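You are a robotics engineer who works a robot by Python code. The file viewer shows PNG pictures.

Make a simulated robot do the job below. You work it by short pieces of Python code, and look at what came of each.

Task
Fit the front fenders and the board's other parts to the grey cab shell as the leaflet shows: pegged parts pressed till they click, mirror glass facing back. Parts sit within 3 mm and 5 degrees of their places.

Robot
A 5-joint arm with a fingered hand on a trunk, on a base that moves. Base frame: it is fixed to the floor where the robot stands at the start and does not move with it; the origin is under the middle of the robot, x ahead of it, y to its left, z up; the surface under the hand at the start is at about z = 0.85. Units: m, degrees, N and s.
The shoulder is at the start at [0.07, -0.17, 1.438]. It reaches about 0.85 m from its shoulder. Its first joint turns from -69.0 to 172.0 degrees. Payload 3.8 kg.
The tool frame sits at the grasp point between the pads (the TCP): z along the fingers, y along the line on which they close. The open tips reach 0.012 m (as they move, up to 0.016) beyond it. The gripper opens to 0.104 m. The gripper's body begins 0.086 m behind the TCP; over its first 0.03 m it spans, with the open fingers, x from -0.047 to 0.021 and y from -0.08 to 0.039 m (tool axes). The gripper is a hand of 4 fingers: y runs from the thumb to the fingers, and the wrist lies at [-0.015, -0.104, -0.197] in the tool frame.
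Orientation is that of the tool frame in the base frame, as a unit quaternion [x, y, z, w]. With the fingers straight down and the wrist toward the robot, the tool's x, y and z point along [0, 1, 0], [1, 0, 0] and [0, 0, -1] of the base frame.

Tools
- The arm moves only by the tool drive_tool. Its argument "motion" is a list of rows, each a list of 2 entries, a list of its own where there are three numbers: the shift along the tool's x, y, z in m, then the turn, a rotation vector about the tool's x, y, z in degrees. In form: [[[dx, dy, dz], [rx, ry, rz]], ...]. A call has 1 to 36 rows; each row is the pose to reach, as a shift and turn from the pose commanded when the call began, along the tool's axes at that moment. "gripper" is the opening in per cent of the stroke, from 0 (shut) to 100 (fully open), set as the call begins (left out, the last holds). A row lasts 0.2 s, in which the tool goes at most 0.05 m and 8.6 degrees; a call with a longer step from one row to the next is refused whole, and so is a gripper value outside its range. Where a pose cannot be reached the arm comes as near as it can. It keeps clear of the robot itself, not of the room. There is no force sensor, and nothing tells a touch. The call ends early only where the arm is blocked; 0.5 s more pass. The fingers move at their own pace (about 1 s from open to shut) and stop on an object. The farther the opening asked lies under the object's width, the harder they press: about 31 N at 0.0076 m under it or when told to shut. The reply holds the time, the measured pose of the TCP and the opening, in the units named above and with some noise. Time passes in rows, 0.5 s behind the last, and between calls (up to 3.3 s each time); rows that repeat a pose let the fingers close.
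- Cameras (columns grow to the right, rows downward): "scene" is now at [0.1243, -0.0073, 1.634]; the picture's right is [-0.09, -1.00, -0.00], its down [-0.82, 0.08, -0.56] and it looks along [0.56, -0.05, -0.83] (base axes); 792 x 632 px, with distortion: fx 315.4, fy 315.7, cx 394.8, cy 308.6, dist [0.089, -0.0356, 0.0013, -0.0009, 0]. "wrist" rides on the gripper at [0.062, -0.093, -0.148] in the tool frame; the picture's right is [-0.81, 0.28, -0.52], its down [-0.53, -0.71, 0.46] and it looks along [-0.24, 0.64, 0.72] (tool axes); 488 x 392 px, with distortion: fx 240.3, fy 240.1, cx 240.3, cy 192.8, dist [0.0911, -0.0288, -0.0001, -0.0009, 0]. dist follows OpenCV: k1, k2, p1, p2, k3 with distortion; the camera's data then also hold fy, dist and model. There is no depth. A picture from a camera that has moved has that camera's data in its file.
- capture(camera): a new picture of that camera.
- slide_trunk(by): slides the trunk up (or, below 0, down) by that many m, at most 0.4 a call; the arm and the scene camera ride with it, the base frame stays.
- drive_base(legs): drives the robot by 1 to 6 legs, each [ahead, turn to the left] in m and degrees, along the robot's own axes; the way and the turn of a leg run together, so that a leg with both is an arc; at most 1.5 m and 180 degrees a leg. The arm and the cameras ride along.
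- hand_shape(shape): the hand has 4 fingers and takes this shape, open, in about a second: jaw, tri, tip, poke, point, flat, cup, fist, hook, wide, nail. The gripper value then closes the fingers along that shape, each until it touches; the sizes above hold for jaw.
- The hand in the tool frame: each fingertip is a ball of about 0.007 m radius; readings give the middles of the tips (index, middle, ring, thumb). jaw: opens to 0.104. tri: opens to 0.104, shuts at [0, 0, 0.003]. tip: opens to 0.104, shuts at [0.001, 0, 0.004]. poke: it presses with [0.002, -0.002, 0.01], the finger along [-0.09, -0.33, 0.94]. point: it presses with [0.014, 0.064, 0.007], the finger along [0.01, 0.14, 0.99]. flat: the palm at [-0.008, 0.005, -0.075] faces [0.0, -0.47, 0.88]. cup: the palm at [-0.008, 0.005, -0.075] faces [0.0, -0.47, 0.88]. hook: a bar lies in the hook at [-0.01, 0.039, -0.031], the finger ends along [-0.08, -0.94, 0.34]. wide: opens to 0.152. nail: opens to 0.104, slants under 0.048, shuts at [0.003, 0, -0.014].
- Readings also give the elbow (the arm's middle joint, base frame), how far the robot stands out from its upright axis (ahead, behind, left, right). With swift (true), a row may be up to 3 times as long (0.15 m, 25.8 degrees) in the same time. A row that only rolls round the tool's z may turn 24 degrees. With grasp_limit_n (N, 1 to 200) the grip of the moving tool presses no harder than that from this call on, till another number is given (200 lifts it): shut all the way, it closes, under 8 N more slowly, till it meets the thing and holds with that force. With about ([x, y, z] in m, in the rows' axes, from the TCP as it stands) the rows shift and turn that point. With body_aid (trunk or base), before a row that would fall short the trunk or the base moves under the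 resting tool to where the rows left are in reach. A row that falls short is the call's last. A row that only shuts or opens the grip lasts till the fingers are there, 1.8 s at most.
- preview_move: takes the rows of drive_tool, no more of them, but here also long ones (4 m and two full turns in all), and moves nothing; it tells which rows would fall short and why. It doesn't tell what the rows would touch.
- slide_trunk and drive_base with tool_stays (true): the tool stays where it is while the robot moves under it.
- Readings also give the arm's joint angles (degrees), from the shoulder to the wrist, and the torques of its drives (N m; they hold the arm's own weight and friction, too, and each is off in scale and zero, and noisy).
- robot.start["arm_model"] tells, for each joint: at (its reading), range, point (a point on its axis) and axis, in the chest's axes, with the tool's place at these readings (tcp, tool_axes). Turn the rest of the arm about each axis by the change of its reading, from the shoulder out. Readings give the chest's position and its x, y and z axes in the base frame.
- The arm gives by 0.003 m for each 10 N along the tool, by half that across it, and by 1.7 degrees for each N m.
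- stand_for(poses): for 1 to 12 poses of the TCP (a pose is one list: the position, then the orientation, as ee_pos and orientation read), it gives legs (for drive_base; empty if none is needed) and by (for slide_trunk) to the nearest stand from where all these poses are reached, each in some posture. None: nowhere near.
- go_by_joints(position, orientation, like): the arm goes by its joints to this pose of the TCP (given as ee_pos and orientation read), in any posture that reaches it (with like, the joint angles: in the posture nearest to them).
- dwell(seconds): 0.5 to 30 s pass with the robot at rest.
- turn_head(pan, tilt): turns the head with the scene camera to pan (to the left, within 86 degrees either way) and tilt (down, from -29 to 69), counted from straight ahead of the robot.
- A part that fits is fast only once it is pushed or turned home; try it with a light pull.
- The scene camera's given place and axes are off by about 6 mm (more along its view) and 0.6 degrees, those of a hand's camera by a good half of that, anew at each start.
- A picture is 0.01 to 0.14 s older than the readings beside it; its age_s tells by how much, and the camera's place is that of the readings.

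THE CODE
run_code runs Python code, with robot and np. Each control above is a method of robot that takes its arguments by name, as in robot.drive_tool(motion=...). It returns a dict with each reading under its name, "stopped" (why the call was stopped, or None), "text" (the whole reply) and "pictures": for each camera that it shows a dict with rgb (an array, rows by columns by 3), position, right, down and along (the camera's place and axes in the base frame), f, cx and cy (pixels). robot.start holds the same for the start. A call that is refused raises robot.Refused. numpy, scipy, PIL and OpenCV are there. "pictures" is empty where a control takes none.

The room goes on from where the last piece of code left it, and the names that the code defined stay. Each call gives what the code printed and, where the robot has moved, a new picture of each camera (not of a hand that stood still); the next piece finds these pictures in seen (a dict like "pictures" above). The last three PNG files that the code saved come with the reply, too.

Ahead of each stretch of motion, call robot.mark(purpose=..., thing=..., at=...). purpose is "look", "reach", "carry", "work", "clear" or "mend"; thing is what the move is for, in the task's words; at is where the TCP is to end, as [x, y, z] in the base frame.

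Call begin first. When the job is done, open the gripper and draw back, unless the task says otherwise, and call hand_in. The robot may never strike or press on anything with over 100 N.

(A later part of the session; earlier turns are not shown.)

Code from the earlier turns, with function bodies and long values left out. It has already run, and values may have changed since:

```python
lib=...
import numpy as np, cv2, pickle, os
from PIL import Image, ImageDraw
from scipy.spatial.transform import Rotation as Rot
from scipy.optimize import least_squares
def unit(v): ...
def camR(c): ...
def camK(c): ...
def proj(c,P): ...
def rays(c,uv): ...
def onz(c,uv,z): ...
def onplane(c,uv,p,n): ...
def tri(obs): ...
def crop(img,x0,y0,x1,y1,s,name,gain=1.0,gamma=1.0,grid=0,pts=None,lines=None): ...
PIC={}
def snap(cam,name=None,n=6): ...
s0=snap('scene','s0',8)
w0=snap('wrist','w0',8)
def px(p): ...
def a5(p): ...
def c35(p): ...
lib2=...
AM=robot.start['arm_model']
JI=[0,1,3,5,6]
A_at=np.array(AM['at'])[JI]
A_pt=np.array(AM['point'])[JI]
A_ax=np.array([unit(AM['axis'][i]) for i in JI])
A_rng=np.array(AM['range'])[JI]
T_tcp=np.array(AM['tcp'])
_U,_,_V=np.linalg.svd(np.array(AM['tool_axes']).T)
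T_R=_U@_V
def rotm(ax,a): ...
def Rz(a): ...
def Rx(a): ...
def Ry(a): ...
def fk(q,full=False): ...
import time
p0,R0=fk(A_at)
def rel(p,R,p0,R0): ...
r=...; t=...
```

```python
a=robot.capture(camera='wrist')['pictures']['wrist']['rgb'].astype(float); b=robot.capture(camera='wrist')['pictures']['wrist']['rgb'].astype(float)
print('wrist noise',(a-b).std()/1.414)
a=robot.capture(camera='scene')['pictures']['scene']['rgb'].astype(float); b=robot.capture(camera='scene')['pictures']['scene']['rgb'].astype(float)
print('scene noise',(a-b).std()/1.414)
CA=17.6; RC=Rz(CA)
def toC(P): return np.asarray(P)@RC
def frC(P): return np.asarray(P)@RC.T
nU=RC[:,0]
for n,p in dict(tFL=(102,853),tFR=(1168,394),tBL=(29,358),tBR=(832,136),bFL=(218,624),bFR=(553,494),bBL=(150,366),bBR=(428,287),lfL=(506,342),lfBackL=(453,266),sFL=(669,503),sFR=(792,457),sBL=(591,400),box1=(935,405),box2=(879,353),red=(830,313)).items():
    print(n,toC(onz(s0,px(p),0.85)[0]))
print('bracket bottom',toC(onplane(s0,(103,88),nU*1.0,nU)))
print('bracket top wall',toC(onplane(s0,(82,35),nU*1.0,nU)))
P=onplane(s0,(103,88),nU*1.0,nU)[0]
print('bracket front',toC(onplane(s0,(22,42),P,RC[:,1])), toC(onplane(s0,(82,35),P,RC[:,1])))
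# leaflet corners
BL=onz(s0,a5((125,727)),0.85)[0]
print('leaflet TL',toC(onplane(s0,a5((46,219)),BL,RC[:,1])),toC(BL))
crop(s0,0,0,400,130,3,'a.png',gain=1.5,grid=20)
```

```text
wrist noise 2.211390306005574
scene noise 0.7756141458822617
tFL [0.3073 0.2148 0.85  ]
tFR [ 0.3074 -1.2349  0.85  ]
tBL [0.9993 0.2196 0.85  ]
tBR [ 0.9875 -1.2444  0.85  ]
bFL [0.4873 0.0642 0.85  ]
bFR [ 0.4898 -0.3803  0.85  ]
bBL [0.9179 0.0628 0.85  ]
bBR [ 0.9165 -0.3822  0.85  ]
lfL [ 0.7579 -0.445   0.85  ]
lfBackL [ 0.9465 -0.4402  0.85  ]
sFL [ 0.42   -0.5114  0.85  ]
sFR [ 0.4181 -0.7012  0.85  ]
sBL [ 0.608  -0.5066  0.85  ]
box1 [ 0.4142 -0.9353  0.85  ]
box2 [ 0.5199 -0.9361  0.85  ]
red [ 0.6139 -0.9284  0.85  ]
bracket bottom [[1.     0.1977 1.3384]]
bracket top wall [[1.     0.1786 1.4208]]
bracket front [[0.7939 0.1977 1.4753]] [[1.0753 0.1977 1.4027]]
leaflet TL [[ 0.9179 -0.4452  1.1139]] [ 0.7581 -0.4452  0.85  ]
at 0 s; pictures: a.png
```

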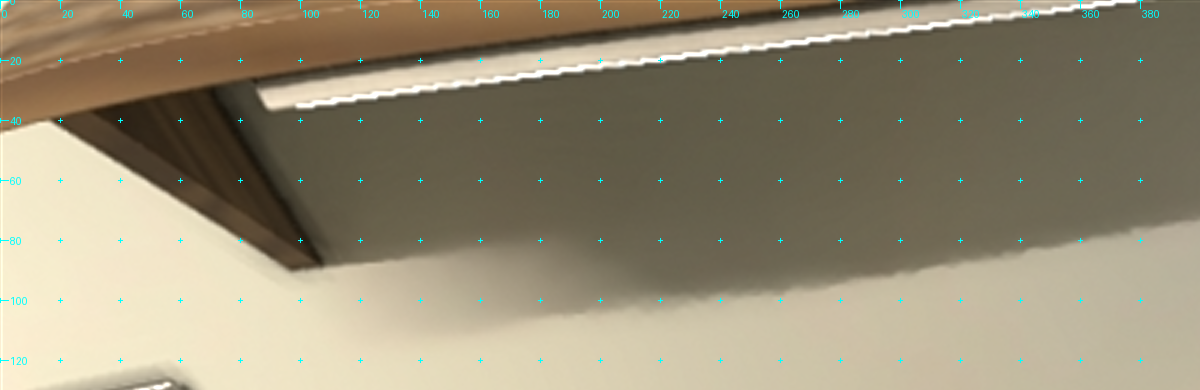

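```python
lib3=r'''
CA=17.6; RC=Rz(CA)
def toC(P): return np.asarray(P)@RC
def frC(P): return np.asarray(P)@RC.T
# ---------- nominal analytic arm, vectorised; all planning is in the counter frame C ----------
S0=np.array([0.0699,-0.1692,0.0]); E0=np.array([0.0297,0,-0.3394]); F0=np.array([0.2835,0,-0.0297])
Rt0=np.array([[0,1,0],[0.6018,0,0.7986],[0.7986,0,-0.6018]]).T; Rt0=Rot.from_matrix(Rt0).as_matrix()
TW=np.array([0.2203,0.0150,-0.0353]); W_t=-Rt0.T@TW; A_t=Rt0.T@np.array([1.,0,0])
CAM_t=np.array([0.062,-0.093,-0.148])
def vRy(a):
    c=np.cos(a);s=np.sin(a);o=np.zeros_like(a);l=o+1
    return np.stack([np.stack([c,o,s],-1),np.stack([o,l,o],-1),np.stack([-s,o,c],-1)],-2)
def vRx(a):
    c=np.cos(a);s=np.sin(a);o=np.zeros_like(a);l=o+1
    return np.stack([np.stack([l,o,o],-1),np.stack([o,c,-s],-1),np.stack([o,s,c],-1)],-2)
def vRz(a):
    c=np.cos(a);s=np.sin(a);o=np.zeros_like(a);l=o+1
    return np.stack([np.stack([c,-s,o],-1),np.stack([s,c,o],-1),np.stack([o,o,l],-1)],-2)
def mv(R,v): return np.einsum('...ij,...j->...i',R,v)
def mtv(R,v): return np.einsum('...ji,...j->...i',R,v)
def wrap(a): return (a+180)%360-180
def nfk(st,q,full=False):
    st=np.asarray(st,float); q=np.radians(np.asarray(q,float))
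    Rb=vRz(np.radians(st[...,2])); o=np.stack([st[...,0],st[...,1],st[...,3]],-1)
    S=o+mv(Rb,S0); R1=Rb@vRy(-q[...,0])@vRx(-q[...,1]); E=S+mv(R1,E0)
    R2=R1@vRy(-(q[...,2]-np.pi/2)); W=E+mv(R2,F0); R3=R2@vRy(-q[...,3])@vRx(q[...,4])
    p=W+mv(R3,TW); R=R3@Rt0
    return (p,R,S,E,W) if full else (p,R)
LE=np.linalg.norm(E0); LF=np.linalg.norm(F0)
aE=np.arctan2(E0[0],-E0[2]); aF=np.arctan2(F0[0],-F0[2])
def nik(st,p,R,br):
    """wrist point exact; returns q, out-of-plane residual (deg), ok"""
    st=np.asarray(st,float)
    Rb=vRz(np.radians(st[...,2])); o=np.stack([st[...,0],st[...,1],st[...,3]],-1)
    W=mtv(Rb,p+mv(R,W_t)-o)-S0; Rl=np.swapaxes(Rb,-1,-2)@R@Rt0.T
    d2=(W**2).sum(-1); c=(d2-LE**2-LF**2)/(2*LE*LF); ok=np.abs(c)<1
    g=np.arccos(np.clip(c,-1,1)); q4=g+aE-aF+np.pi/2
    w=E0+mv(vRy(-(q4-np.pi/2)),F0)
    s=W[...,1]/w[...,2]; ok=ok&(np.abs(s)<1); q2=np.arcsin(np.clip(s,-1,1))
    if br: q2=np.pi-q2
    zz=w[...,2]*np.cos(q2)
    q1=np.arctan2(W[...,0],-W[...,2])-np.arctan2(w[...,0],-zz)
    R2=vRy(-q1)@vRx(-q2)@vRy(-(q4-np.pi/2)); M=np.swapaxes(R2,-1,-2)@Rl
    res=np.degrees(np.arcsin(np.clip(M[...,1,0],-1,1))); q6=np.arctan2(M[...,2,0],M[...,0,0]); q7=np.arctan2(-M[...,1,2],M[...,1,1])
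    q=np.degrees(np.stack([q1,q2,q4,q6,q7],-1)); q[...,0]=wrap(q[...,0]-50)+50
    return q,res,ok
QLO=A_rng[:,0].copy(); QHI=A_rng[:,1].copy()
def qmargin(q): return np.minimum(q-QLO,QHI-q).min(-1)
# ---------- clearance ----------
OBS=dict(table=([0.305,-1.25,0.0],[1.0,0.22,0.85]),wall=([0.995,-2,0],[2,2,3]),rwall=([-2,-2,0],[2,-1.23,3]),shelf=([0.68,-1.3,1.45],[1,0.3,1.65]),
  cab=([0.425,-0.70,0.85],[0.61,-0.50,1.125]),printer=([0.38,-1.11,0.85],[0.55,-0.925,0.95]),tray=([0.60,-1.13,0.85],[0.80,-0.92,0.89]),parts=([0.485,-0.385,0.85],[0.92,0.066,0.93]))
def boxd(P,lo,hi):
    lo=np.asarray(lo);hi=np.asarray(hi); d=np.maximum(lo-P,P-hi)
    return np.linalg.norm(np.maximum(d,0),axis=-1)+np.minimum(d.max(-1),0)
LF_o=np.array([0.758,-0.445,0.85]); LF_R=np.array([[0,-1,0],[0.518,0,0.855],[-0.855,0,0.518]]).T
def envd(P,skip=()):
    D=[boxd(P,*b) for n,b in OBS.items() if n not in skip]
    if 'leaf' not in skip: D.append(boxd((P-LF_o)@LF_R,[0,0,-0.01],[0.45,0.312,0]))
    return np.min(D,0)
def handsph(w=0.104):
    h=w/2+0.007; L=[]
    for x in (0.006,-0.011,-0.028):
        L+=[(x,h,0.003,0.009),(x,0.35*0.045+0.85*h,-0.025,0.011),(x,0.025+0.55*h,-0.05,0.012),(x,0.028,-0.085,0.014)]
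    L+=[(0,-h,0.003,0.009),(0,-0.015-0.75*h,-0.025,0.012),(0,-0.025-0.45*h,-0.055,0.015),(0,-0.055,-0.09,0.022)]
    for x in (0.0,-0.027):
        L+=[(x,0.01,-0.1,0.024),(x,-0.025,-0.115,0.026),(x,-0.055,-0.125,0.026)]
    L+=[(-0.015,-0.07,-0.152,0.04),(*CAM_t,0.022),(*(CAM_t+np.array([0.005,-0.013,-0.015])),0.022)]
    return np.array(L)
def bodysph(st,q,w=0.104):
    p,R,S,E,W=nfk(st,q,True); H=handsph(w)
    hp=p[...,None,:]+np.einsum('...ij,kj->...ki',R,H[:,:3])
    ts=np.linspace(0,1,6)[:,None]
    ap=np.concatenate([S[...,None,:]+ts*(E-S)[...,None,:],E[...,None,:]+ts*(W-E)[...,None,:]],-2)
    ar=np.r_[np.full(6,0.07),np.linspace(0.062,0.046,6)]
    return hp,H[:,3],ap,ar
def clear(st,q,w=0.104,skip=()):
    hp,hr,ap,ar=bodysph(st,q,w)
    return (envd(hp,skip)-hr).min(-1),(envd(ap)-ar).min(-1)
def selfd(st,q):
    st=np.asarray(st,float); s0_=np.zeros_like(st)
    hp,hr,ap,ar=bodysph(s0_,q)
    P=np.concatenate([hp,ap[...,5:,:]],-2); r=np.r_[hr,ar[5:]]
    return (np.minimum(boxd(P,[-0.13,-0.13,-0.6],[0.12,0.13,0.08]),np.linalg.norm(P-np.array([0.02,0,0.2]),axis=-1)-0.13)-r).min(-1)
'''
open('/workdir/lib3.py','w').write(lib3); exec(lib3)
st=np.array([0,0,-CA,1.438])
for q in [A_at,np.array([20,30,70,-40,50.]),np.array([100,100,30,60,-120.])]:
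    p,R=nfk(st,q); pf,Rf=fk(q)
    print(frC(p)-pf-[0,0,1.438],np.degrees(Rot.from_matrix((RC@R).T@Rf).magnitude()),nik(st,p,R,q[1]>90),clear(st,q),selfd(st,q))
print(W_t,A_t)
def b6(p): return (255+p[0]/6-0.42,210+p[1]/6-0.42)
for n,p,z in [('seat1',(275,320),.87),('seat1top',(268,203),.93),('seat2',(700,190),.87),('seat2top',(715,78),.93),('wind L',(385,285),.86),('wind R',(600,220),.86),('horn',(790,150),.87),('roof',(748,318),.88),('lamp1',(412,305),.865),('lamp2',(230,612),.865),('dash',(145,465),.89),('fend1',(370,475),.865),('fend2',(835,715),.865),('grille',(450,522),.865),('bumper',(718,545),.865),('door1',(340,740),.865),('door2',(1017,555),.865),('panel',(560,760),.865),('mir1',(565,410),.87),('mir2',(295,910),.87),('wheel',(415,905),.87),('b1',(585,508),.87),('b2',(447,592),.87)]:
    print(n,toC(onz(s0,b6(p),z)[0]))
```

```text
[-0.      0.0002 -0.0003] 0.01829543190176927 (array([-53.  , 135.25,  88.31,   1.69, 135.25]), np.float64(4.262296858844261e-15), np.True_) (np.float64(0.015802709003338695), np.float64(0.20301848151237423)) 0.2536668719348283
[ 0.      0.0002 -0.0001] 0.017367581120670772 (array([ 20.,  30.,  70., -40.,  50.]), np.float64(1.1526200982096671e-14), np.True_) (np.float64(-0.037462068827802994), np.float64(0.05222273264937263)) 0.1531056549238655
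[ 0.     -0.0001 -0.0003] 0.02059717496312848 (array([ 100.,  100.,   30.,   60., -120.]), np.float64(3.543140112111426e-13), np.True_) (np.float64(0.47121288884919577), np.float64(0.47724097737870924)) 0.3034437513723433
[-0.015  -0.1044 -0.1972] [0.     0.6018 0.7986]
seat1 [ 0.8735 -0.0361  0.87  ]
seat1top [ 0.8944 -0.0529  0.93  ]
seat2 [ 0.8783 -0.28    0.87  ]
seat2top [ 0.8955 -0.2993  0.93  ]
wind L [ 0.8859 -0.0973  0.86  ]
wind R [ 0.8878 -0.2224  0.86  ]
horn [ 0.8884 -0.3391  0.87  ]
roof [ 0.769  -0.2667  0.88  ]
lamp1 [ 0.8611 -0.1064  0.865 ]
lamp2 [0.7012 0.0287 0.865 ]
dash [0.7841 0.0445 0.89  ]
fend1 [ 0.7566 -0.0548  0.865 ]
fend2 [ 0.5336 -0.2178  0.865 ]
grille [ 0.7123 -0.0836  0.865 ]
bumper [ 0.6468 -0.2021  0.865 ]
door1 [ 0.6111 -0.0017  0.865 ]
door2 [ 0.5831 -0.3368  0.865 ]
panel [ 0.5611 -0.0916  0.865 ]
mir1 [ 0.7549 -0.1586  0.87  ]
mir2 [0.5327 0.0368 0.87  ]
wheel [ 0.5144 -0.0112  0.87  ]
b1 [ 0.6906 -0.1478  0.87  ]
b2 [ 0.6683 -0.07    0.87  ]
at 0 s; pictures: none, as the robot has not moved
```

```python
lib4=r'''
def Ryz(y,z):
    z=unit(z); y=np.asarray(y,float); y=unit(y-z*(y@z)); return np.array([np.cross(y,z),y,z]).T
def Down(yaw): return Ryz([np.cos(np.radians(yaw)),np.sin(np.radians(yaw)),0],[0,0,-1])
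ZG=np.arange(0.85,1.481,0.03)
def base_ok(u,v):
    d=boxd(np.stack([u,v,np.full_like(u,0.3)],-1),[0.335,-1.25,0],[1,0.21,0.85])
    return (d>=0.3099)&(v>-0.86)&(u<0.6)
def roots(B,p,R,w=0.06,skip=(),mm=6,hc=0.0,ac=0.03,brs=(0,1)):
    """B: N x 3 (u,v,heading). returns rows [index,z,q1..q5,slope deg/cm,hand clear,arm clear]"""
    out=[]; B=np.atleast_2d(B)
    Wp=p+R@W_t; Sh=B[:,:2]+mv(vRz(np.radians(B[:,2])),S0)[:,:2]
    idx=np.nonzero(np.linalg.norm(Sh-Wp[:2],axis=1)<0.625)[0]
    if not len(idx): return np.zeros((0,10))
    st=np.concatenate([np.repeat(B[idx,None,:],len(ZG),1),np.broadcast_to(ZG[None,:,None],(len(idx),len(ZG),1))],-1)
    for br in brs:
        q,res,ok=nik(st,p,R,br)
        m=ok[:,1:]&ok[:,:-1]&(res[:,1:]*res[:,:-1]<=0)&(qmargin(q[:,1:])>-15)
        i,j=np.nonzero(m)
        if not len(i): continue
        za=ZG[j].copy(); zb=ZG[j+1].copy(); ra=res[i,j]; rb=res[i,j+1]; sl=(rb-ra)/3; s=st[i,j].copy()
        for it in range(3):
            s[:,3]=za+(zb-za)*ra/(ra-rb+1e-12); qq,r,o=nik(s,p,R,br); k=r*ra>0
            za=np.where(k,s[:,3],za); ra=np.where(k,r,ra); zb=np.where(k,zb,s[:,3]); rb=np.where(k,rb,r)
        g=o&(np.abs(r)<0.2)&(qmargin(qq)>mm)
        if not g.any(): continue
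        s=s[g];qq=qq[g]; h,a=clear(s,qq,w,skip); sd=selfd(s,qq); g2=(h>hc)&(a>ac)&(sd>0.01)
        out.append(np.column_stack([idx[i[g]],s[:,3],qq,sl[g],h,a])[g2])
    return np.concatenate(out) if out else np.zeros((0,10))
def bgrid(us,vs,hs):
    G=np.array(np.meshgrid(us,vs,hs,indexing='ij'),float).reshape(3,-1).T
    return G[base_ok(G[:,0],G[:,1])]
'''
open('/workdir/lib4.py','w').write(lib4); exec(lib4)
vs=np.arange(-0.85,0.6,0.05); hs=np.arange(-90,121,10)
G=bgrid([0.02,-0.08,-0.18],vs,hs)
import matplotlib; matplotlib.use('Agg'); import matplotlib.pyplot as plt
T={}
for yaw in (0,90,-90,180): T['cab down %d'%yaw]=(np.array([0.54,-0.6,1.08]),Down(yaw))
for yaw in (0,90,-90,180): T['seat2 down %d'%yaw]=(np.array([0.895,-0.3,0.92]),Down(yaw))
for yaw in (0,90,-90,180): T['mid down %d'%yaw]=(np.array([0.7,-0.1,0.865]),Down(yaw))
for yaw in (0,90,-90,180): T['near down %d'%yaw]=(np.array([0.55,-0.1,0.865]),Down(yaw))
for n,y in dict(ydn=(0,0,-1),yL=(0,1,0),yR=(0,-1,0),yup=(0,0,1)).items(): T['front '+n]=(np.array([0.43,-0.6,0.99]),Ryz(y,(1,0,0)))
for n,y in dict(ydn=(0,0,-1),yfar=(1,0,0),ynear=(-1,0,0),yup=(0,0,1)).items(): T['left '+n]=(np.array([0.52,-0.52,1.0]),Ryz(y,(0,-1,0)))
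for n,y in dict(ydn=(0,0,-1),yfar=(1,0,0),ynear=(-1,0,0),yup=(0,0,1)).items(): T['right '+n]=(np.array([0.52,-0.68,1.0]),Ryz(y,(0,1,0)))
fig,ax=plt.subplots(7,4,figsize=(14,16)); t=time.time()
for a,(n,(p,R)) in zip(ax.flat,T.items()):
    r=roots(G,p,R,skip=('cab','parts','leaf'),hc=-0.01)
    if len(r):
        b=G[r[:,0].astype(int)]
        for uu,mk in ((0.02,'o'),(-0.08,'x'),(-0.18,'+')):
            k=np.isclose(b[:,0],uu); a.scatter(b[k,1],b[k,2],c=r[k,1],vmin=0.85,vmax=1.48,cmap='jet',marker=mk,s=18)
    a.set_title(n,fontsize=9); a.set_xlim(0.6,-0.9); a.set_ylim(-95,125); a.grid()
plt.tight_layout(); plt.savefig('a.png',dpi=85); plt.close(); print(time.time()-t)
```

```text
Traceback (most recent call last):
  File "code7", line 38, in <module>
    import matplotlib; matplotlib.use('Agg'); import matplotlib.pyplot as plt
    ^^^^^^^^^^^^^^^^^
ModuleNotFoundError: No module named 'matplotlib'
at 0 s; pictures: none, as the robot has not moved
```

```python
def standmap(T,G,name,cols=4,**kw):
    W,H=300,200; n=len(T); im=Image.new('RGB',(W*cols,H*((n+cols-1)//cols)),'white'); d=ImageDraw.Draw(im)
    us=sorted(set(np.round(G[:,0],3)),reverse=True)
    for k,(nm,(p,R)) in enumerate(T.items()):
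        ox=(k%cols)*W; oy=(k//cols)*H
        X=lambda v: ox+20+(0.6-v)/1.5*(W-25); Y=lambda h: oy+H-12-(h+90)/220*(H-25)
        for v in (0.4,0,-0.4,-0.8): d.line([(X(v),oy+12),(X(v),oy+H-10)],fill=(210,210,210)); d.text((X(v)-8,oy+H-11),str(v),fill='black')
        for h in (-90,-45,0,45,90): d.line([(ox+20,Y(h)),(ox+W-5,Y(h))],fill=(210,210,210)); d.text((ox,Y(h)-5),str(h),fill='black')
        d.text((ox+100,oy),nm,fill='black')
        r=roots(G,p,R,**kw)
        for row in r:
            b=G[int(row[0])]; iu=us.index(round(b[0],3)); col=cv2.applyColorMap(np.uint8([[np.clip((row[1]-0.85)/0.63,0,1)*255]]),cv2.COLORMAP_JET)[0,0][::-1]
            x=X(b[1]); y=Y(b[2]); s=3 if iu==0 else 1
            x+=iu*3
            d.rectangle([x-s,y-s,x+s-(iu==0),y+s-(iu==0)],fill=tuple(int(c) for c in col))
    im.save(name)
T={}
for yaw in (0,90,-90,180): T['cab down %d'%yaw]=(np.array([0.54,-0.6,1.08]),Down(yaw))
for yaw in (0,90,-90,180): T['seat2 down %d'%yaw]=(np.array([0.895,-0.3,0.92]),Down(yaw))
for yaw in (0,90,-90,180): T['mid down %d'%yaw]=(np.array([0.7,-0.1,0.865]),Down(yaw))
for yaw in (0,90,-90,180): T['near down %d'%yaw]=(np.array([0.55,-0.1,0.865]),Down(yaw))
for n,y in dict(ydn=(0,0,-1),yL=(0,1,0),yR=(0,-1,0),yup=(0,0,1)).items(): T['front '+n]=(np.array([0.43,-0.6,0.99]),Ryz(y,(1,0,0)))
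for n,y in dict(ydn=(0,0,-1),yfar=(1,0,0),ynear=(-1,0,0),yup=(0,0,1)).items(): T['left '+n]=(np.array([0.52,-0.52,1.0]),Ryz(y,(0,-1,0)))
for n,y in dict(ydn=(0,0,-1),yfar=(1,0,0),ynear=(-1,0,0),yup=(0,0,1)).items(): T['right '+n]=(np.array([0.52,-0.68,1.0]),Ryz(y,(0,1,0)))
t=time.time(); standmap(T,G,'a.png',skip=('cab','parts','leaf'),hc=-0.01); print(time.time()-t)
```

```text
21.17619299888611
at 0 s; pictures: a.png
```

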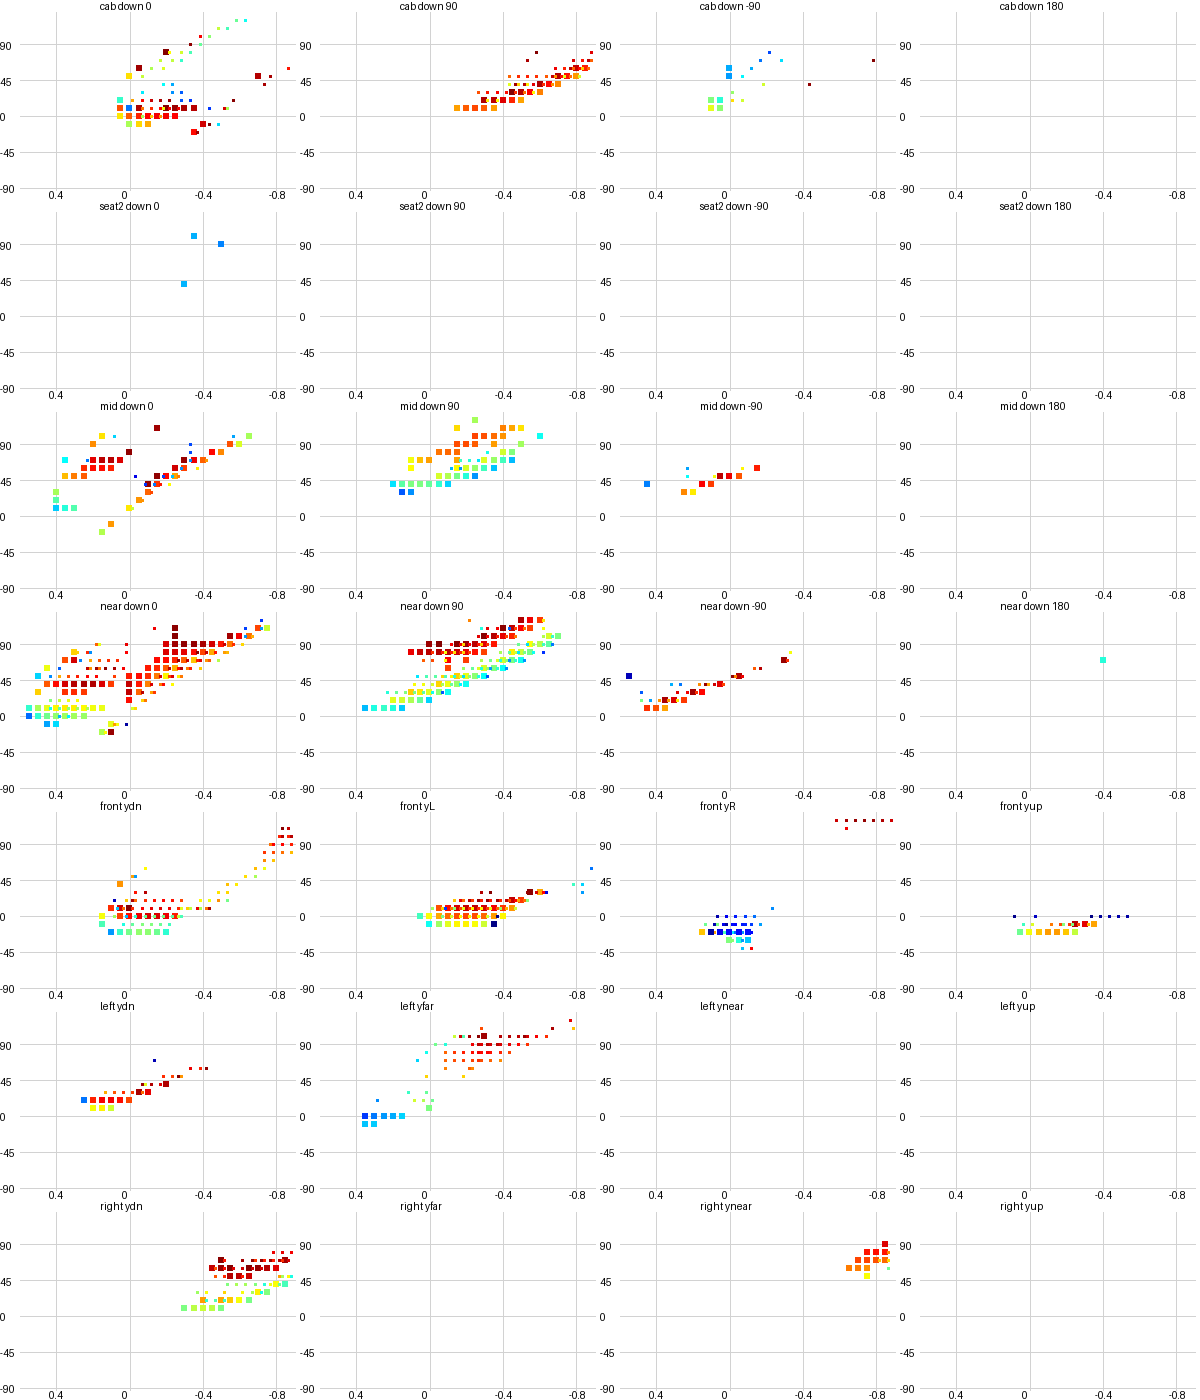

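```python
lib5=r'''
def log(r,tag=''):
    global LAST
    d={k:v for k,v in r.items() if k not in('pictures',)}; d['tag']=tag
    if 'ee_pos' in d:
        LAST=d; LOG.append(d); pickle.dump(LOG,open('/workdir/log.pkl','wb'))
    return r
def state(d=None):
    d=d or LAST; c=toC(d['chest position']); ax=d['chest axes'][0]
    return np.array([c[0],c[1],np.degrees(np.arctan2(ax[1],ax[0]))-CA,c[2]])
def qnow(d=None): return np.array((d or LAST)['joint angles'])[JI]
def ee(d=None):
    d=d or LAST; return toC(d['ee_pos']),RC.T@Rot.from_quat(d['orientation']).as_matrix()
def rv(R): return np.degrees(Rot.from_matrix(R).as_rotvec())
def Rv(v): return Rot.from_rotvec(np.radians(v)).as_matrix()
def rel(p,R,p0,R0): return [[float(x) for x in R0.T@(p-p0)],[float(x) for x in rv(R0.T@R)]]
def show(r=None):
    p,R=ee(); d=LAST
    print('t',d['t'],'stop',d['stopped'],'| st',state(),'q',qnow(),'\n  tcp',p,'y',R[:,1],'z',R[:,2],'w',d['gripper_width'],d['shape'])
def cC(c):
    c=dict(c)
    for k in ['position','right','down','along']: c[k]=toC(c[k])
    return c
def snap(cam,name=None,n=None):
    n=n or (8 if cam=='wrist' else 3)
    ps=[robot.capture(camera=cam)['pictures'][cam] for i in range(n)]
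    c=cC(ps[-1]); c['rgb']=np.mean([p['rgb'].astype(np.float32) for p in ps],0); c['cam']=cam; c['read']=LAST; c['name']=name
    if name:
        PIC[name]=c; s=dict(c); s['rgb']=c['rgb'].astype(np.float16); pickle.dump(s,open('/workdir/pic_%s.pkl'%name,'wb'))
    return c
def both(name): return snap('wrist','w'+name),snap('scene','s'+name)
def mark(purpose,thing,at): robot.mark(purpose=purpose,thing=thing,at=[round(float(x),3) for x in frC(at)])
def wcam(p,R):
    c=dict(WC0); c['position']=p+R@WC0['position']
    for k in ['right','down','along']: c[k]=R@WC0[k]
    return c
'''
open('/workdir/lib5.py','w').write(lib5); exec(lib5)
LOG=[]; log(robot.start,'start')
w0=snap('wrist','w0'); s0=snap('scene','s0')
p,R=ee(); WC0={k:v for k,v in w0.items() if k in('f','fy','cx','cy','dist')}
WC0['position']=R.T@(w0['position']-p)
for k in ['right','down','along']: WC0[k]=R.T@w0[k]
print(WC0); show()
mark('look','free floor beside the robot',ee()[0])
r=log(robot.turn_head(pan=-70,tilt=58),'head'); print(r['text'])
s1=snap('scene','s1'); w1=snap('wrist','w1')
p,R=ee(); print(R.T@(w1['position']-p),R.T@w1['along'],w1['position']-w0['position'])
```

```text
{'f': 240.3, 'cx': 240.3, 'cy': 192.8, 'fy': 240.1, 'dist': array([ 0.0911, -0.0288, -0.0001, -0.0009,  0.    ]), 'position': array([ 0.0634, -0.0936, -0.1471]), 'right': array([-0.8101,  0.2741, -0.5183]), 'down': array([-0.533 , -0.7125,  0.4564]), 'along': array([-0.2443,  0.6459,  0.7232])}
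t 0.0 stop None | st [  0.001   -0.0003 -17.6      1.438 ] q [-53.  135.2  88.3   1.7 135.3] 
  tcp [ 0.4222 -0.5746  1.1528] y [ 0.9532 -0.3024 -0.0014] z [-0.0009  0.0018 -1.    ] w 0.1035 jaw
t: 1.8
ee_pos: [0.5762, -0.4201, 1.1528]
orientation: [0.707, 0.707, 0.0, -0.001]
gripper_width: 0.1035
shape: jaw
fingertips: [[0.006, 0.058, 0.0031], [-0.0113, 0.059, 0.0041], [-0.0289, 0.0582, -0.0002], [0.0004, -0.0596, 0.0022]]
joint angles: [-53.0, 135.3, 0.0, 88.3, 0.0, 1.7, 135.3]
joint torques: [14.59, 4.14, -0.62, -3.6, 0.09, -0.2, 0.12]
elbow: [0.2808, -0.4097, 1.5594]
trunk travel left (down, up): [-0.891, 0.049]
robot x, y, heading: [0.0014, -0.0037, -0.2]
stands out: [0.653, 0.272, 0.309, 0.495]
chest position: [0.0011, -0.0, 1.438]
chest axes: [[1.0, 0.0, -0.0001], [0.0, 1.0, 0.0003], [0.0001, -0.0003, 1.0]]
head pan, tilt: [-70.0, 58.1]
[ 0.0635 -0.0936 -0.1471] [-0.2443  0.6459  0.7232] [0. 0. 0.]
at 2 s; pictures: scene, wrist
```

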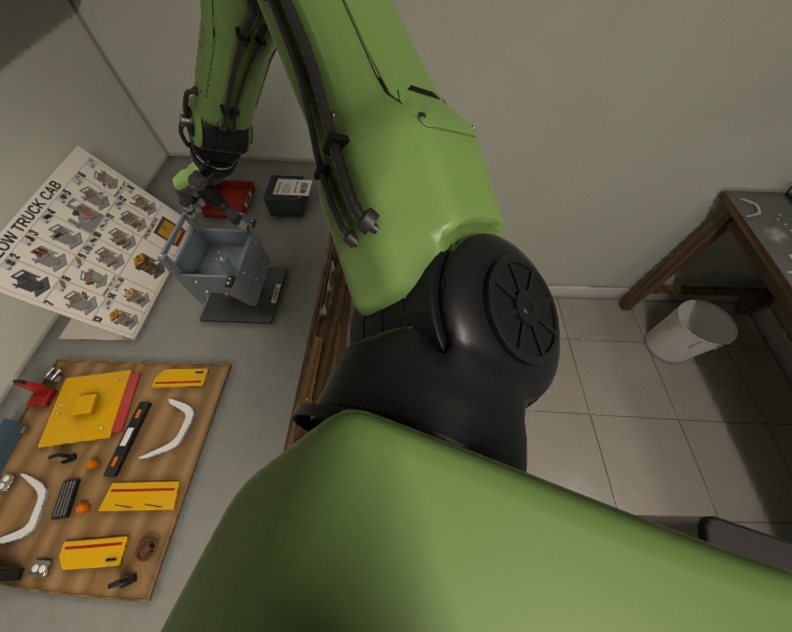

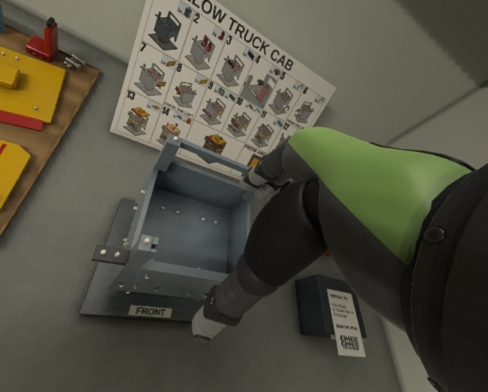

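```python
print('bucket',onz(s1,(648,345),0),'leg',onz(s1,(625,308),0),'bench corner',onz(s1,(722,192),0.78),onz(s1,(790,290),0.78),'wall',onz(s1,(560,298),0))
print('base part',onz(s1,(705,520),0.25),onz(s1,(790,550),0.25),onz(s1,(640,517),0.2))
crop(s1,0,130,330,350,4,'a.png',gain=1.3,grid=20)
crop(s1,0,350,250,610,5,'b.png',gain=1.3,grid=20)
lib6=r'''
def lookq(st,tgt,campos,pix,w=0.104,skip=(),mh=0.03,seeds=None,nseed=40,wp=1.0,freez=False,qref=None,wq=0.0):
    """joints that put the wrist camera near campos with tgt at pixel pix"""
    c0=dict(WC0); dt=rays(c0,pix)[0]; res=[]
    rng=np.random.default_rng(0)
    def f(x):
        s=np.array(st,float); q=x[:5]
        if freez: s[3]=x[5]/100
        p,R=nfk(s,q); cp=p+R@WC0['position']; h,a=clear(s,q,w,skip)
        r=[*(wp*(cp-campos)/0.02),*((R@dt-unit(tgt-cp))/0.05),max(0,mh-h)/0.002,max(0,0.04-a)/0.003,max(0,0.03-selfd(s,q))/0.003,*(np.maximum(0,8-np.minimum(q-QLO,QHI-q)))]
        if qref is not None: r+=list(wq*(q-qref)/30)
        if freez: r+=[max(0,s[3]-1.47)/0.002]
        return r
    for k in range(nseed if seeds is None else len(seeds)):
        x0=rng.uniform(QLO+10,QHI-10) if seeds is None else np.array(seeds[k],float)
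        if freez: x0=np.r_[x0,st[3]*100]
        try: o=least_squares(f,x0,max_nfev=40)
        except Exception: continue
        if all(np.abs(o.x-x).max()>8 for _,x in res): res.append((o.cost,o.x))
    res.sort(key=lambda t:t[0]); return res
def sketch(c,name=None,s=1.5):
    im=Image.fromarray(cv2.resize(np.where(HANDMASK[...,None],90,255).astype(np.uint8).repeat(3,2),None,fx=s,fy=s)); d=ImageDraw.Draw(im)
    def seg(a,b,col):
        P=np.linspace(a,b,12); k=(P-c['position'])@c['along']>0.45*np.linalg.norm(P-c['position'],axis=1)
        if k.sum()>1: d.line([tuple(x*s) for x in proj(c,P[k])],fill=col)
    def box(lo,hi,col):
        import itertools
        for i in range(3):
            for a,b in itertools.product((0,1),(0,1)):
                A=np.array(lo,float); j,k=[x for x in range(3) if x!=i]; A[j]=(lo,hi)[a][j]; A[k]=(lo,hi)[b][k]; B=A.copy(); B[i]=hi[i]; seg(A,B,col)
    for x in np.linspace(0,0.44,7): seg(LF_o+LF_R@[x,0,0],LF_o+LF_R@[x,0.31,0],'red')
    for y in (0,0.093,0.186,0.279,0.31): seg(LF_o+LF_R@[0,y,0],LF_o+LF_R@[0.44,y,0],'red')
    box([0.44,-0.67,0.93],[0.585,-0.53,1.11],'blue'); box([0.487,-0.381,0.85],[0.917,0.064,0.856],'brown')
    if name: im.save(name)
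    return im
'''
open('/workdir/lib6.py','w').write(lib6); exec(lib6)
m=np.zeros((392,488),np.uint8); cv2.fillPoly(m,[np.array([(243,181),(290,135),(315,127),(488,165),(488,392),(415,392),(385,275),(325,250),(260,300),(215,340),(192,335),(200,305),(240,255),(255,215),(275,190)])],1); HANDMASK=m>0
```

```text
bucket [[-1.3046 -0.9269  0.    ]] leg [[-1.2644 -1.1642 -0.    ]] bench corner [[-1.1715 -1.2024  0.78  ]] [[-1.1629 -0.7392  0.78  ]] wall [[-0.9107 -1.2208  0.    ]]
base part [[-1.0375 -0.1226  0.25  ]] [[-1.3056 -0.036   0.25  ]] [[-0.8457 -0.1212  0.2   ]]
at 2 s; pictures: a.png, b.png
```

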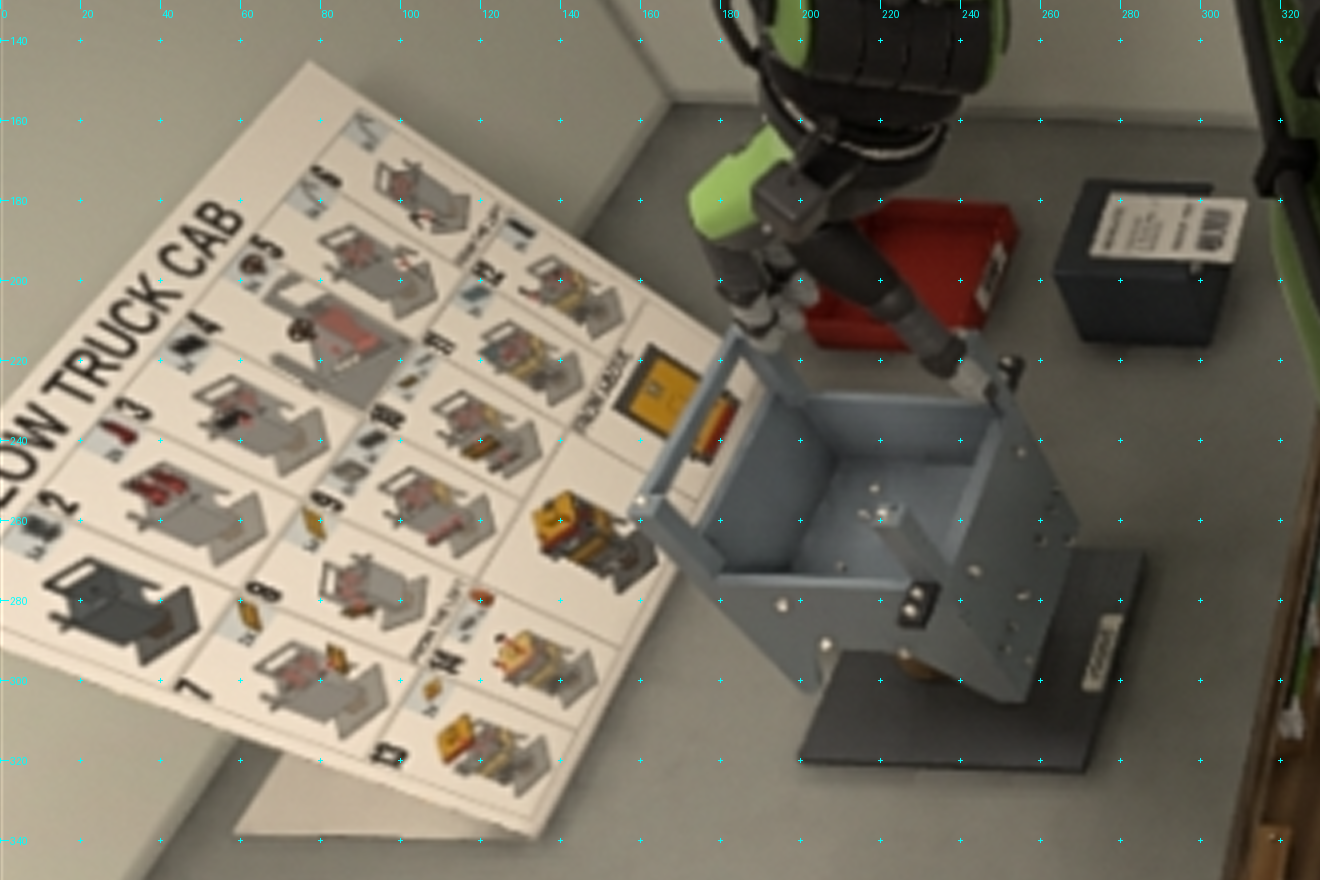

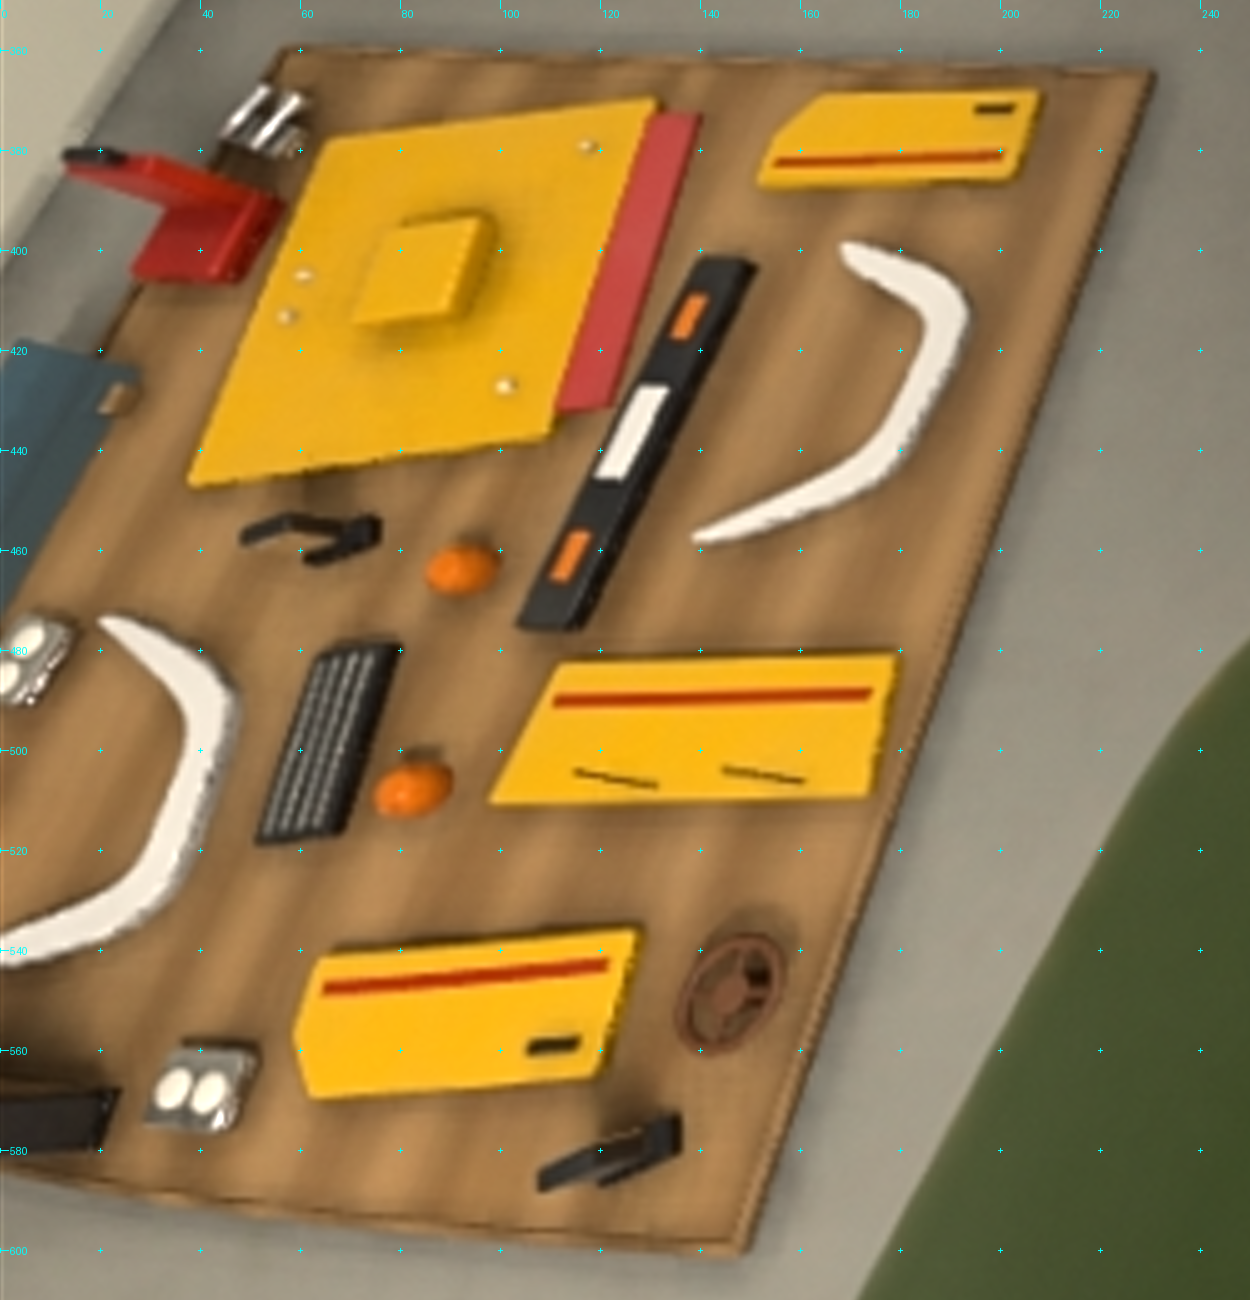

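```python
def LFp(x,y): return LF_o+LF_R@np.array([x,y,0])
nL=LF_R[:,2]; t=time.time()
ims=[]
for h in (25,):
  for nm,(x,y) in dict(L=(0.11,0.15),R=(0.33,0.15)).items():
    tg=LFp(x,y); st=np.array([0.015,-0.27,h,1.30])
    sol=lookq(st,tg,tg+nL*0.17+np.array([0,0,0.03]),(125,170),w=0.0,mh=0.025,nseed=14)
    for c,q in sol[:3]:
        p,R=nfk(st,q); cam=wcam(p,R); print(h,nm,round(c,1),q.round(0),cam['position'],'dist',np.linalg.norm(cam['position']-tg).round(3),np.round(clear(st,q,0.0),3),'tcp',p); ims.append(sketch(cam,s=0.8))
print(time.time()-t)
def sheet(ims,name,cols=3):
    w=max(i.size[0] for i in ims); h=max(i.size[1] for i in ims); o=Image.new('RGB',(w*min(cols,len(ims)),h*((len(ims)+cols-1)//cols)))
    for k,i in enumerate(ims): o.paste(i,((k%cols)*w,(k//cols)*h))
    o.save(name)
sheet(ims,'a.png')
```

```text
25 L 2.4 [-58. 131.  67. -10.  81.] [ 0.6732 -0.5416  1.1324] dist 0.224 [0.025 0.075] tcp [ 0.8475 -0.5874  1.0882]
25 L 3.4 [-58. 137.  75. -10.  40.] [ 0.6687 -0.5371  1.139 ] dist 0.233 [0.025 0.064] tcp [ 0.8444 -0.5138  1.0844]
25 L 3.8 [-58. 138.  78. -10.  25.] [ 0.6678 -0.5357  1.1417] dist 0.235 [0.028 0.055] tcp [ 0.8341 -0.4899  1.0735]
25 R 6.4 [-58. 115.  57.  25. -34.] [ 0.6773 -0.7607  1.164 ] dist 0.245 [0.031 0.039] tcp [ 0.7944 -0.6803  1.0447]
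25 R 8.1 [-58. 100.  49.   4. 164.] [ 0.6326 -0.7434  1.1416] dist 0.263 [0.025 0.047] tcp [ 0.7127 -0.8352  1.0017]
25 R 9.9 [ 66.  55.  10. -26. -32.] [ 0.7008 -0.6936  1.1122] dist 0.207 [0.053 0.039] tcp [ 0.8067 -0.8397  1.0689]
8.321624279022217
at 2 s; pictures: a.png
```

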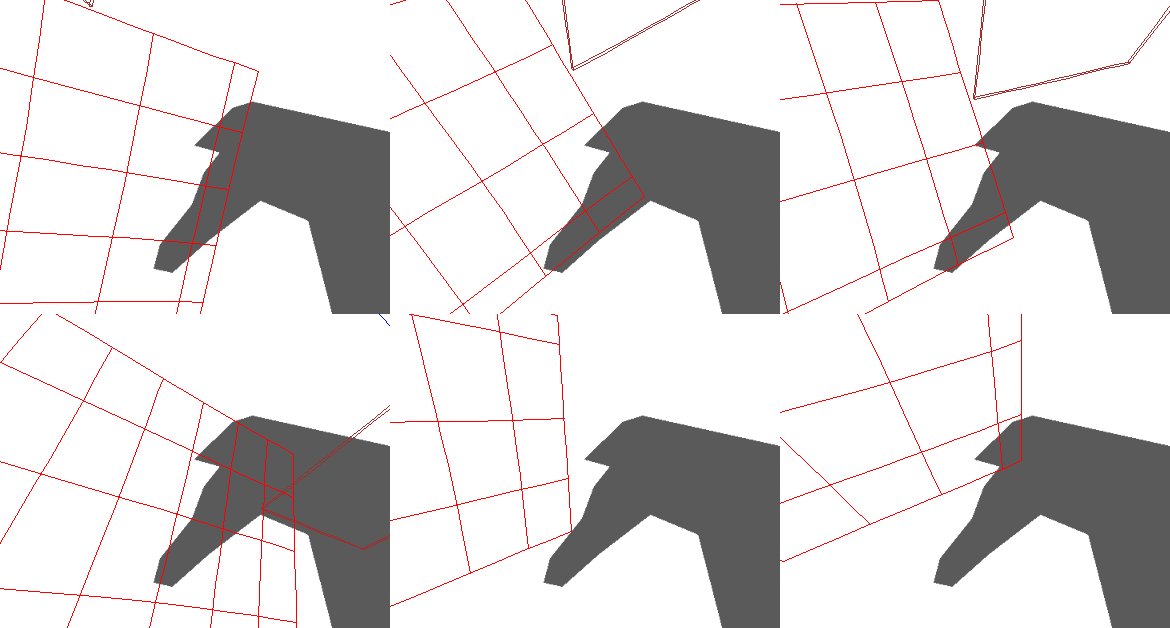

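```python
lib7=r'''
from scipy.interpolate import CubicSpline, PchipInterpolator
def densepath(Q,n=200):
    Q=np.array(Q,float)
    if len(Q)==2: return np.linspace(Q[0],Q[1],n)
    d=np.r_[0,np.cumsum(np.linalg.norm(np.diff(Q,axis=0),axis=1)**0.75+1e-6)]
    return PchipInterpolator(d,Q)(np.linspace(0,d[-1],n))
def timed(P,R,vmax=0.04,wmax=7.0,ease=True):
    dp=np.linalg.norm(np.diff(P,axis=0),axis=1); dr=np.degrees((Rot.from_matrix(R[:-1]).inv()*Rot.from_matrix(R[1:])).magnitude())
    s=np.r_[0,np.cumsum(np.maximum(dp/vmax,dr/wmax))]; L=s[-1]
    n=max(1,int(np.ceil(L+(1.3 if ease and L>1.2 else 0))))
    w=np.ones(n)
    if ease and n>=3: w[0]=0.6; w[-1]=0.45
    if ease and n>=6: w[-1]=0.35; w[-2]=0.75
    t=np.cumsum(w)/w.sum()*L
    return np.interp(t,s,np.arange(len(s)))
def checkpath(st,QQ,w=0.104,skip=()):
    S=np.broadcast_to(st,(len(QQ),4)); h,a=clear(S,QQ,w,skip); sd=selfd(S,QQ)
    return dict(hand=round(float(h.min()),3),at=round(float(h.argmin()/len(QQ)),2),arm=round(float(a.min()),3),self=round(float(sd.min()),3),qm=round(float(qmargin(QQ).min()),1))
def rows_q(Q,vmax=0.04,wmax=7.0):
    st=state(); QQ=densepath([qnow()]+list(Q)); S=np.broadcast_to(st,(len(QQ),4)); P,R=nfk(S,QQ)
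    ii=timed(P,R,vmax,wmax); qs=np.array([np.interp(ii,np.arange(len(QQ)),QQ[:,k]) for k in range(5)]).T
    Pp,Rp=nfk(np.broadcast_to(st,(len(qs),4)),qs)
    return (P[0],R[0]),Pp,Rp,QQ
def run_rows(base,Pp,Rp,tag='',**kw):
    p0,R0=base; i=0
    while i<len(Pp):
        rows=[rel(p,R,p0,R0) for p,R in zip(Pp[i:i+36],Rp[i:i+36])]
        r=log(robot.drive_tool(motion=rows,**kw),tag); i+=len(rows); p0,R0=Pp[i-1],Rp[i-1]
        if r['stopped'] or 'short' in r['text']: print('!!',r['stopped'],[l for l in r['text'].split('\n') if 'short' in l]); return r
    return r
def move_q(Q,tag='',w=0.104,skip=(),vmax=0.04,wmax=7.0,minh=0.01,dry=False,**kw):
    base,Pp,Rp,QQ=rows_q(Q,vmax,wmax); ck=checkpath(state(),QQ,w,skip)
    pv=robot.preview_move(motion=[rel(p,R,*base) for p,R in zip(Pp[:36],Rp[:36])])['text'].split('\n')[0]
    print(len(Pp),'rows',ck,pv)
    if dry: return
    assert ck['hand']>minh and ck['arm']>0.015 and 'every row' in pv
    r=run_rows(base,Pp,Rp,tag,**kw); show(); return r
'''
open('/workdir/lib7.py','w').write(lib7); exec(lib7)
st=np.array([0.012,-0.27,25,1.438])
mark('look','leaflet',nfk(st,qnow())[0])
r=log(robot.drive_base(legs=[[0,110.0],[-0.27,0],[0,-67.4]]),'base'); print(r['text']); show()
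r=log(robot.turn_head(pan=-30,tilt=45),'head')
w2,s2=both('2')
p,R=ee(); print(R.T@(w2['position']-p),R.T@w2['along'],R.T@w2['right']); pf,Rf=nfk(state(),qnow()); print(p-pf,rv(R@Rf.T))
```

```text
t: 11.4
ee_pos: [0.8022, -0.1536, 1.1528]
orientation: [0.39, 0.921, 0.001, 0.0]
gripper_width: 0.1035
shape: jaw
fingertips: [[0.006, 0.058, 0.0031], [-0.0113, 0.059, 0.0041], [-0.0289, 0.0582, -0.0002], [0.0004, -0.0596, 0.0022]]
joint angles: [-53.1, 135.3, 0.0, 88.3, 0.0, 1.7, 135.3]
joint torques: [13.94, 4.42, -0.68, -3.96, 0.08, -0.18, 0.17]
elbow: [0.5828, -0.3516, 1.56]
trunk travel left (down, up): [-0.891, 0.049]
robot x, y, heading: [0.0963, -0.256, 44.0]
stands out: [0.653, 0.272, 0.309, 0.495]
chest position: [0.0979, -0.2532, 1.4384]
chest axes: [[0.7172, 0.6968, -0.0003], [-0.6968, 0.7172, 0.0], [0.0002, 0.0002, 1.0]]
head pan, tilt: [-70.0, 58.1]
t 11.4 stop None | st [ 0.0168 -0.2709 26.5734  1.4384] q [-53.1 135.3  88.3   1.7 135.3] 
  tcp [ 0.7182 -0.389   1.1528] y [0.8949 0.4462 0.0018] z [ 0.0013  0.0015 -1.    ] w 0.1035 jaw
[ 0.0628 -0.0918 -0.1476] [-0.2442  0.6441  0.7249] [-0.8109  0.2743 -0.5169]
[-0.0005  0.      0.0006] [ 0.045  -0.0899 -0.0132]
at 13 s; pictures: scene, wrist
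```

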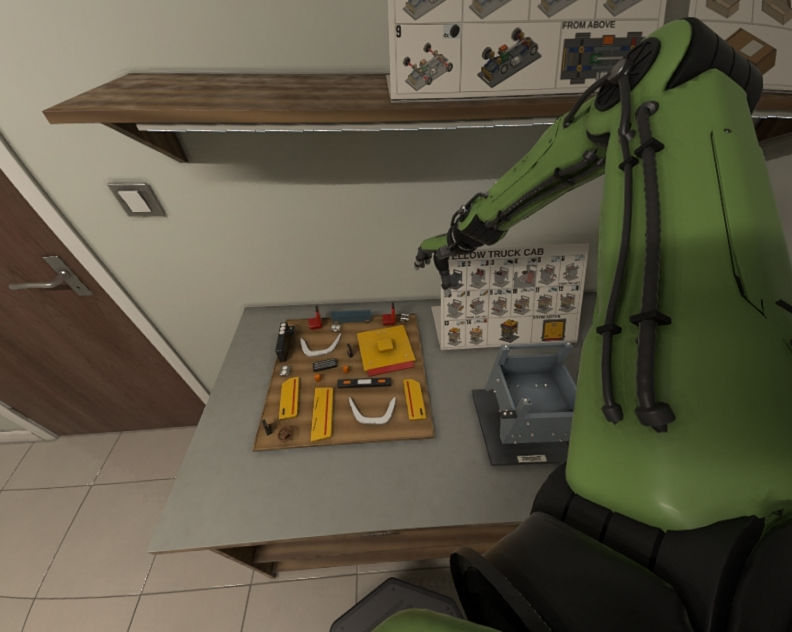

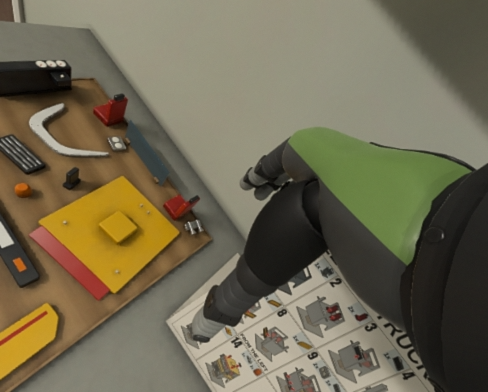

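```python
P=onplane(s2,(130,73),[1,0,0],[1,0,0])[0]; print('shelf back top',P); print('front',onplane(s2,(45,112),P,[0,1,0]),onplane(s2,(50,123),P,[0,1,0]))
print('leaf corners',onz(s2,(442,349),0.85),onz(s2,(578,344),0.85),onplane(s2,(589,244),LF_o,nL),onplane(s2,(440,249),LF_o,nL))
st=state(); st[3]=1.32
tg=LFp(0.11,0.15); cL,qL=lookq(st,tg,tg+nL*0.17+[0,0,0.03],(125,170),w=0.0,mh=0.028,seeds=[[-58,131,67,-10,81]])[0]
tg=LFp(0.33,0.15); cR,qR=lookq(st,tg,tg+nL*0.17+[0,0,0.03],(125,170),w=0.0,mh=0.028,seeds=[[-58,115,57,25,-34]])[0]
print(cL,qL,cR,qR,nfk(st,qL)[0],nfk(st,qR)[0])
print(checkpath(st,densepath([qnow(),qL]),0.104),checkpath(st,densepath([qnow(),qL]),0.0),checkpath(st,densepath([qL,qR]),0.0))
sheet([sketch(wcam(*nfk(st,q)),s=0.8) for q in (qL,qR)],'a.png')
crop(s2,470,330,590,475,7,'b.png',gain=1.5,grid=10)
crop(w2,0,50,230,310,4.5,'c.png',gain=1.3,grid=20)
```

```text
shelf back top [1.     0.2347 1.5091]
front [[0.7397 0.2347 1.5051]] [[0.736  0.2347 1.4909]]
leaf corners [[ 0.7531 -0.4421  0.85  ]] [[ 0.7503 -0.8709  0.85  ]] [[ 0.9157 -0.8736  1.1103]] [[ 0.9181 -0.4358  1.1142]]
2.994862216248366 [-58.4402 121.1652  65.5507  -9.9088 112.667 ] 6.9150012771522675 [-58.0098 111.96    57.8343  22.6623 -36.5891] [ 0.8194 -0.6342  1.0637] [ 0.7907 -0.6796  1.0467]
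{'hand': 0.006, 'at': 0.97, 'arm': 0.058, 'self': 0.254, 'qm': 7.6} {'hand': 0.027, 'at': 0.76, 'arm': 0.058, 'self': 0.254, 'qm': 7.6} {'hand': -0.012, 'at': 0.37, 'arm': 0.039, 'self': 0.279, 'qm': 7.6}
at 13 s; pictures: a.png, b.png, c.png
```

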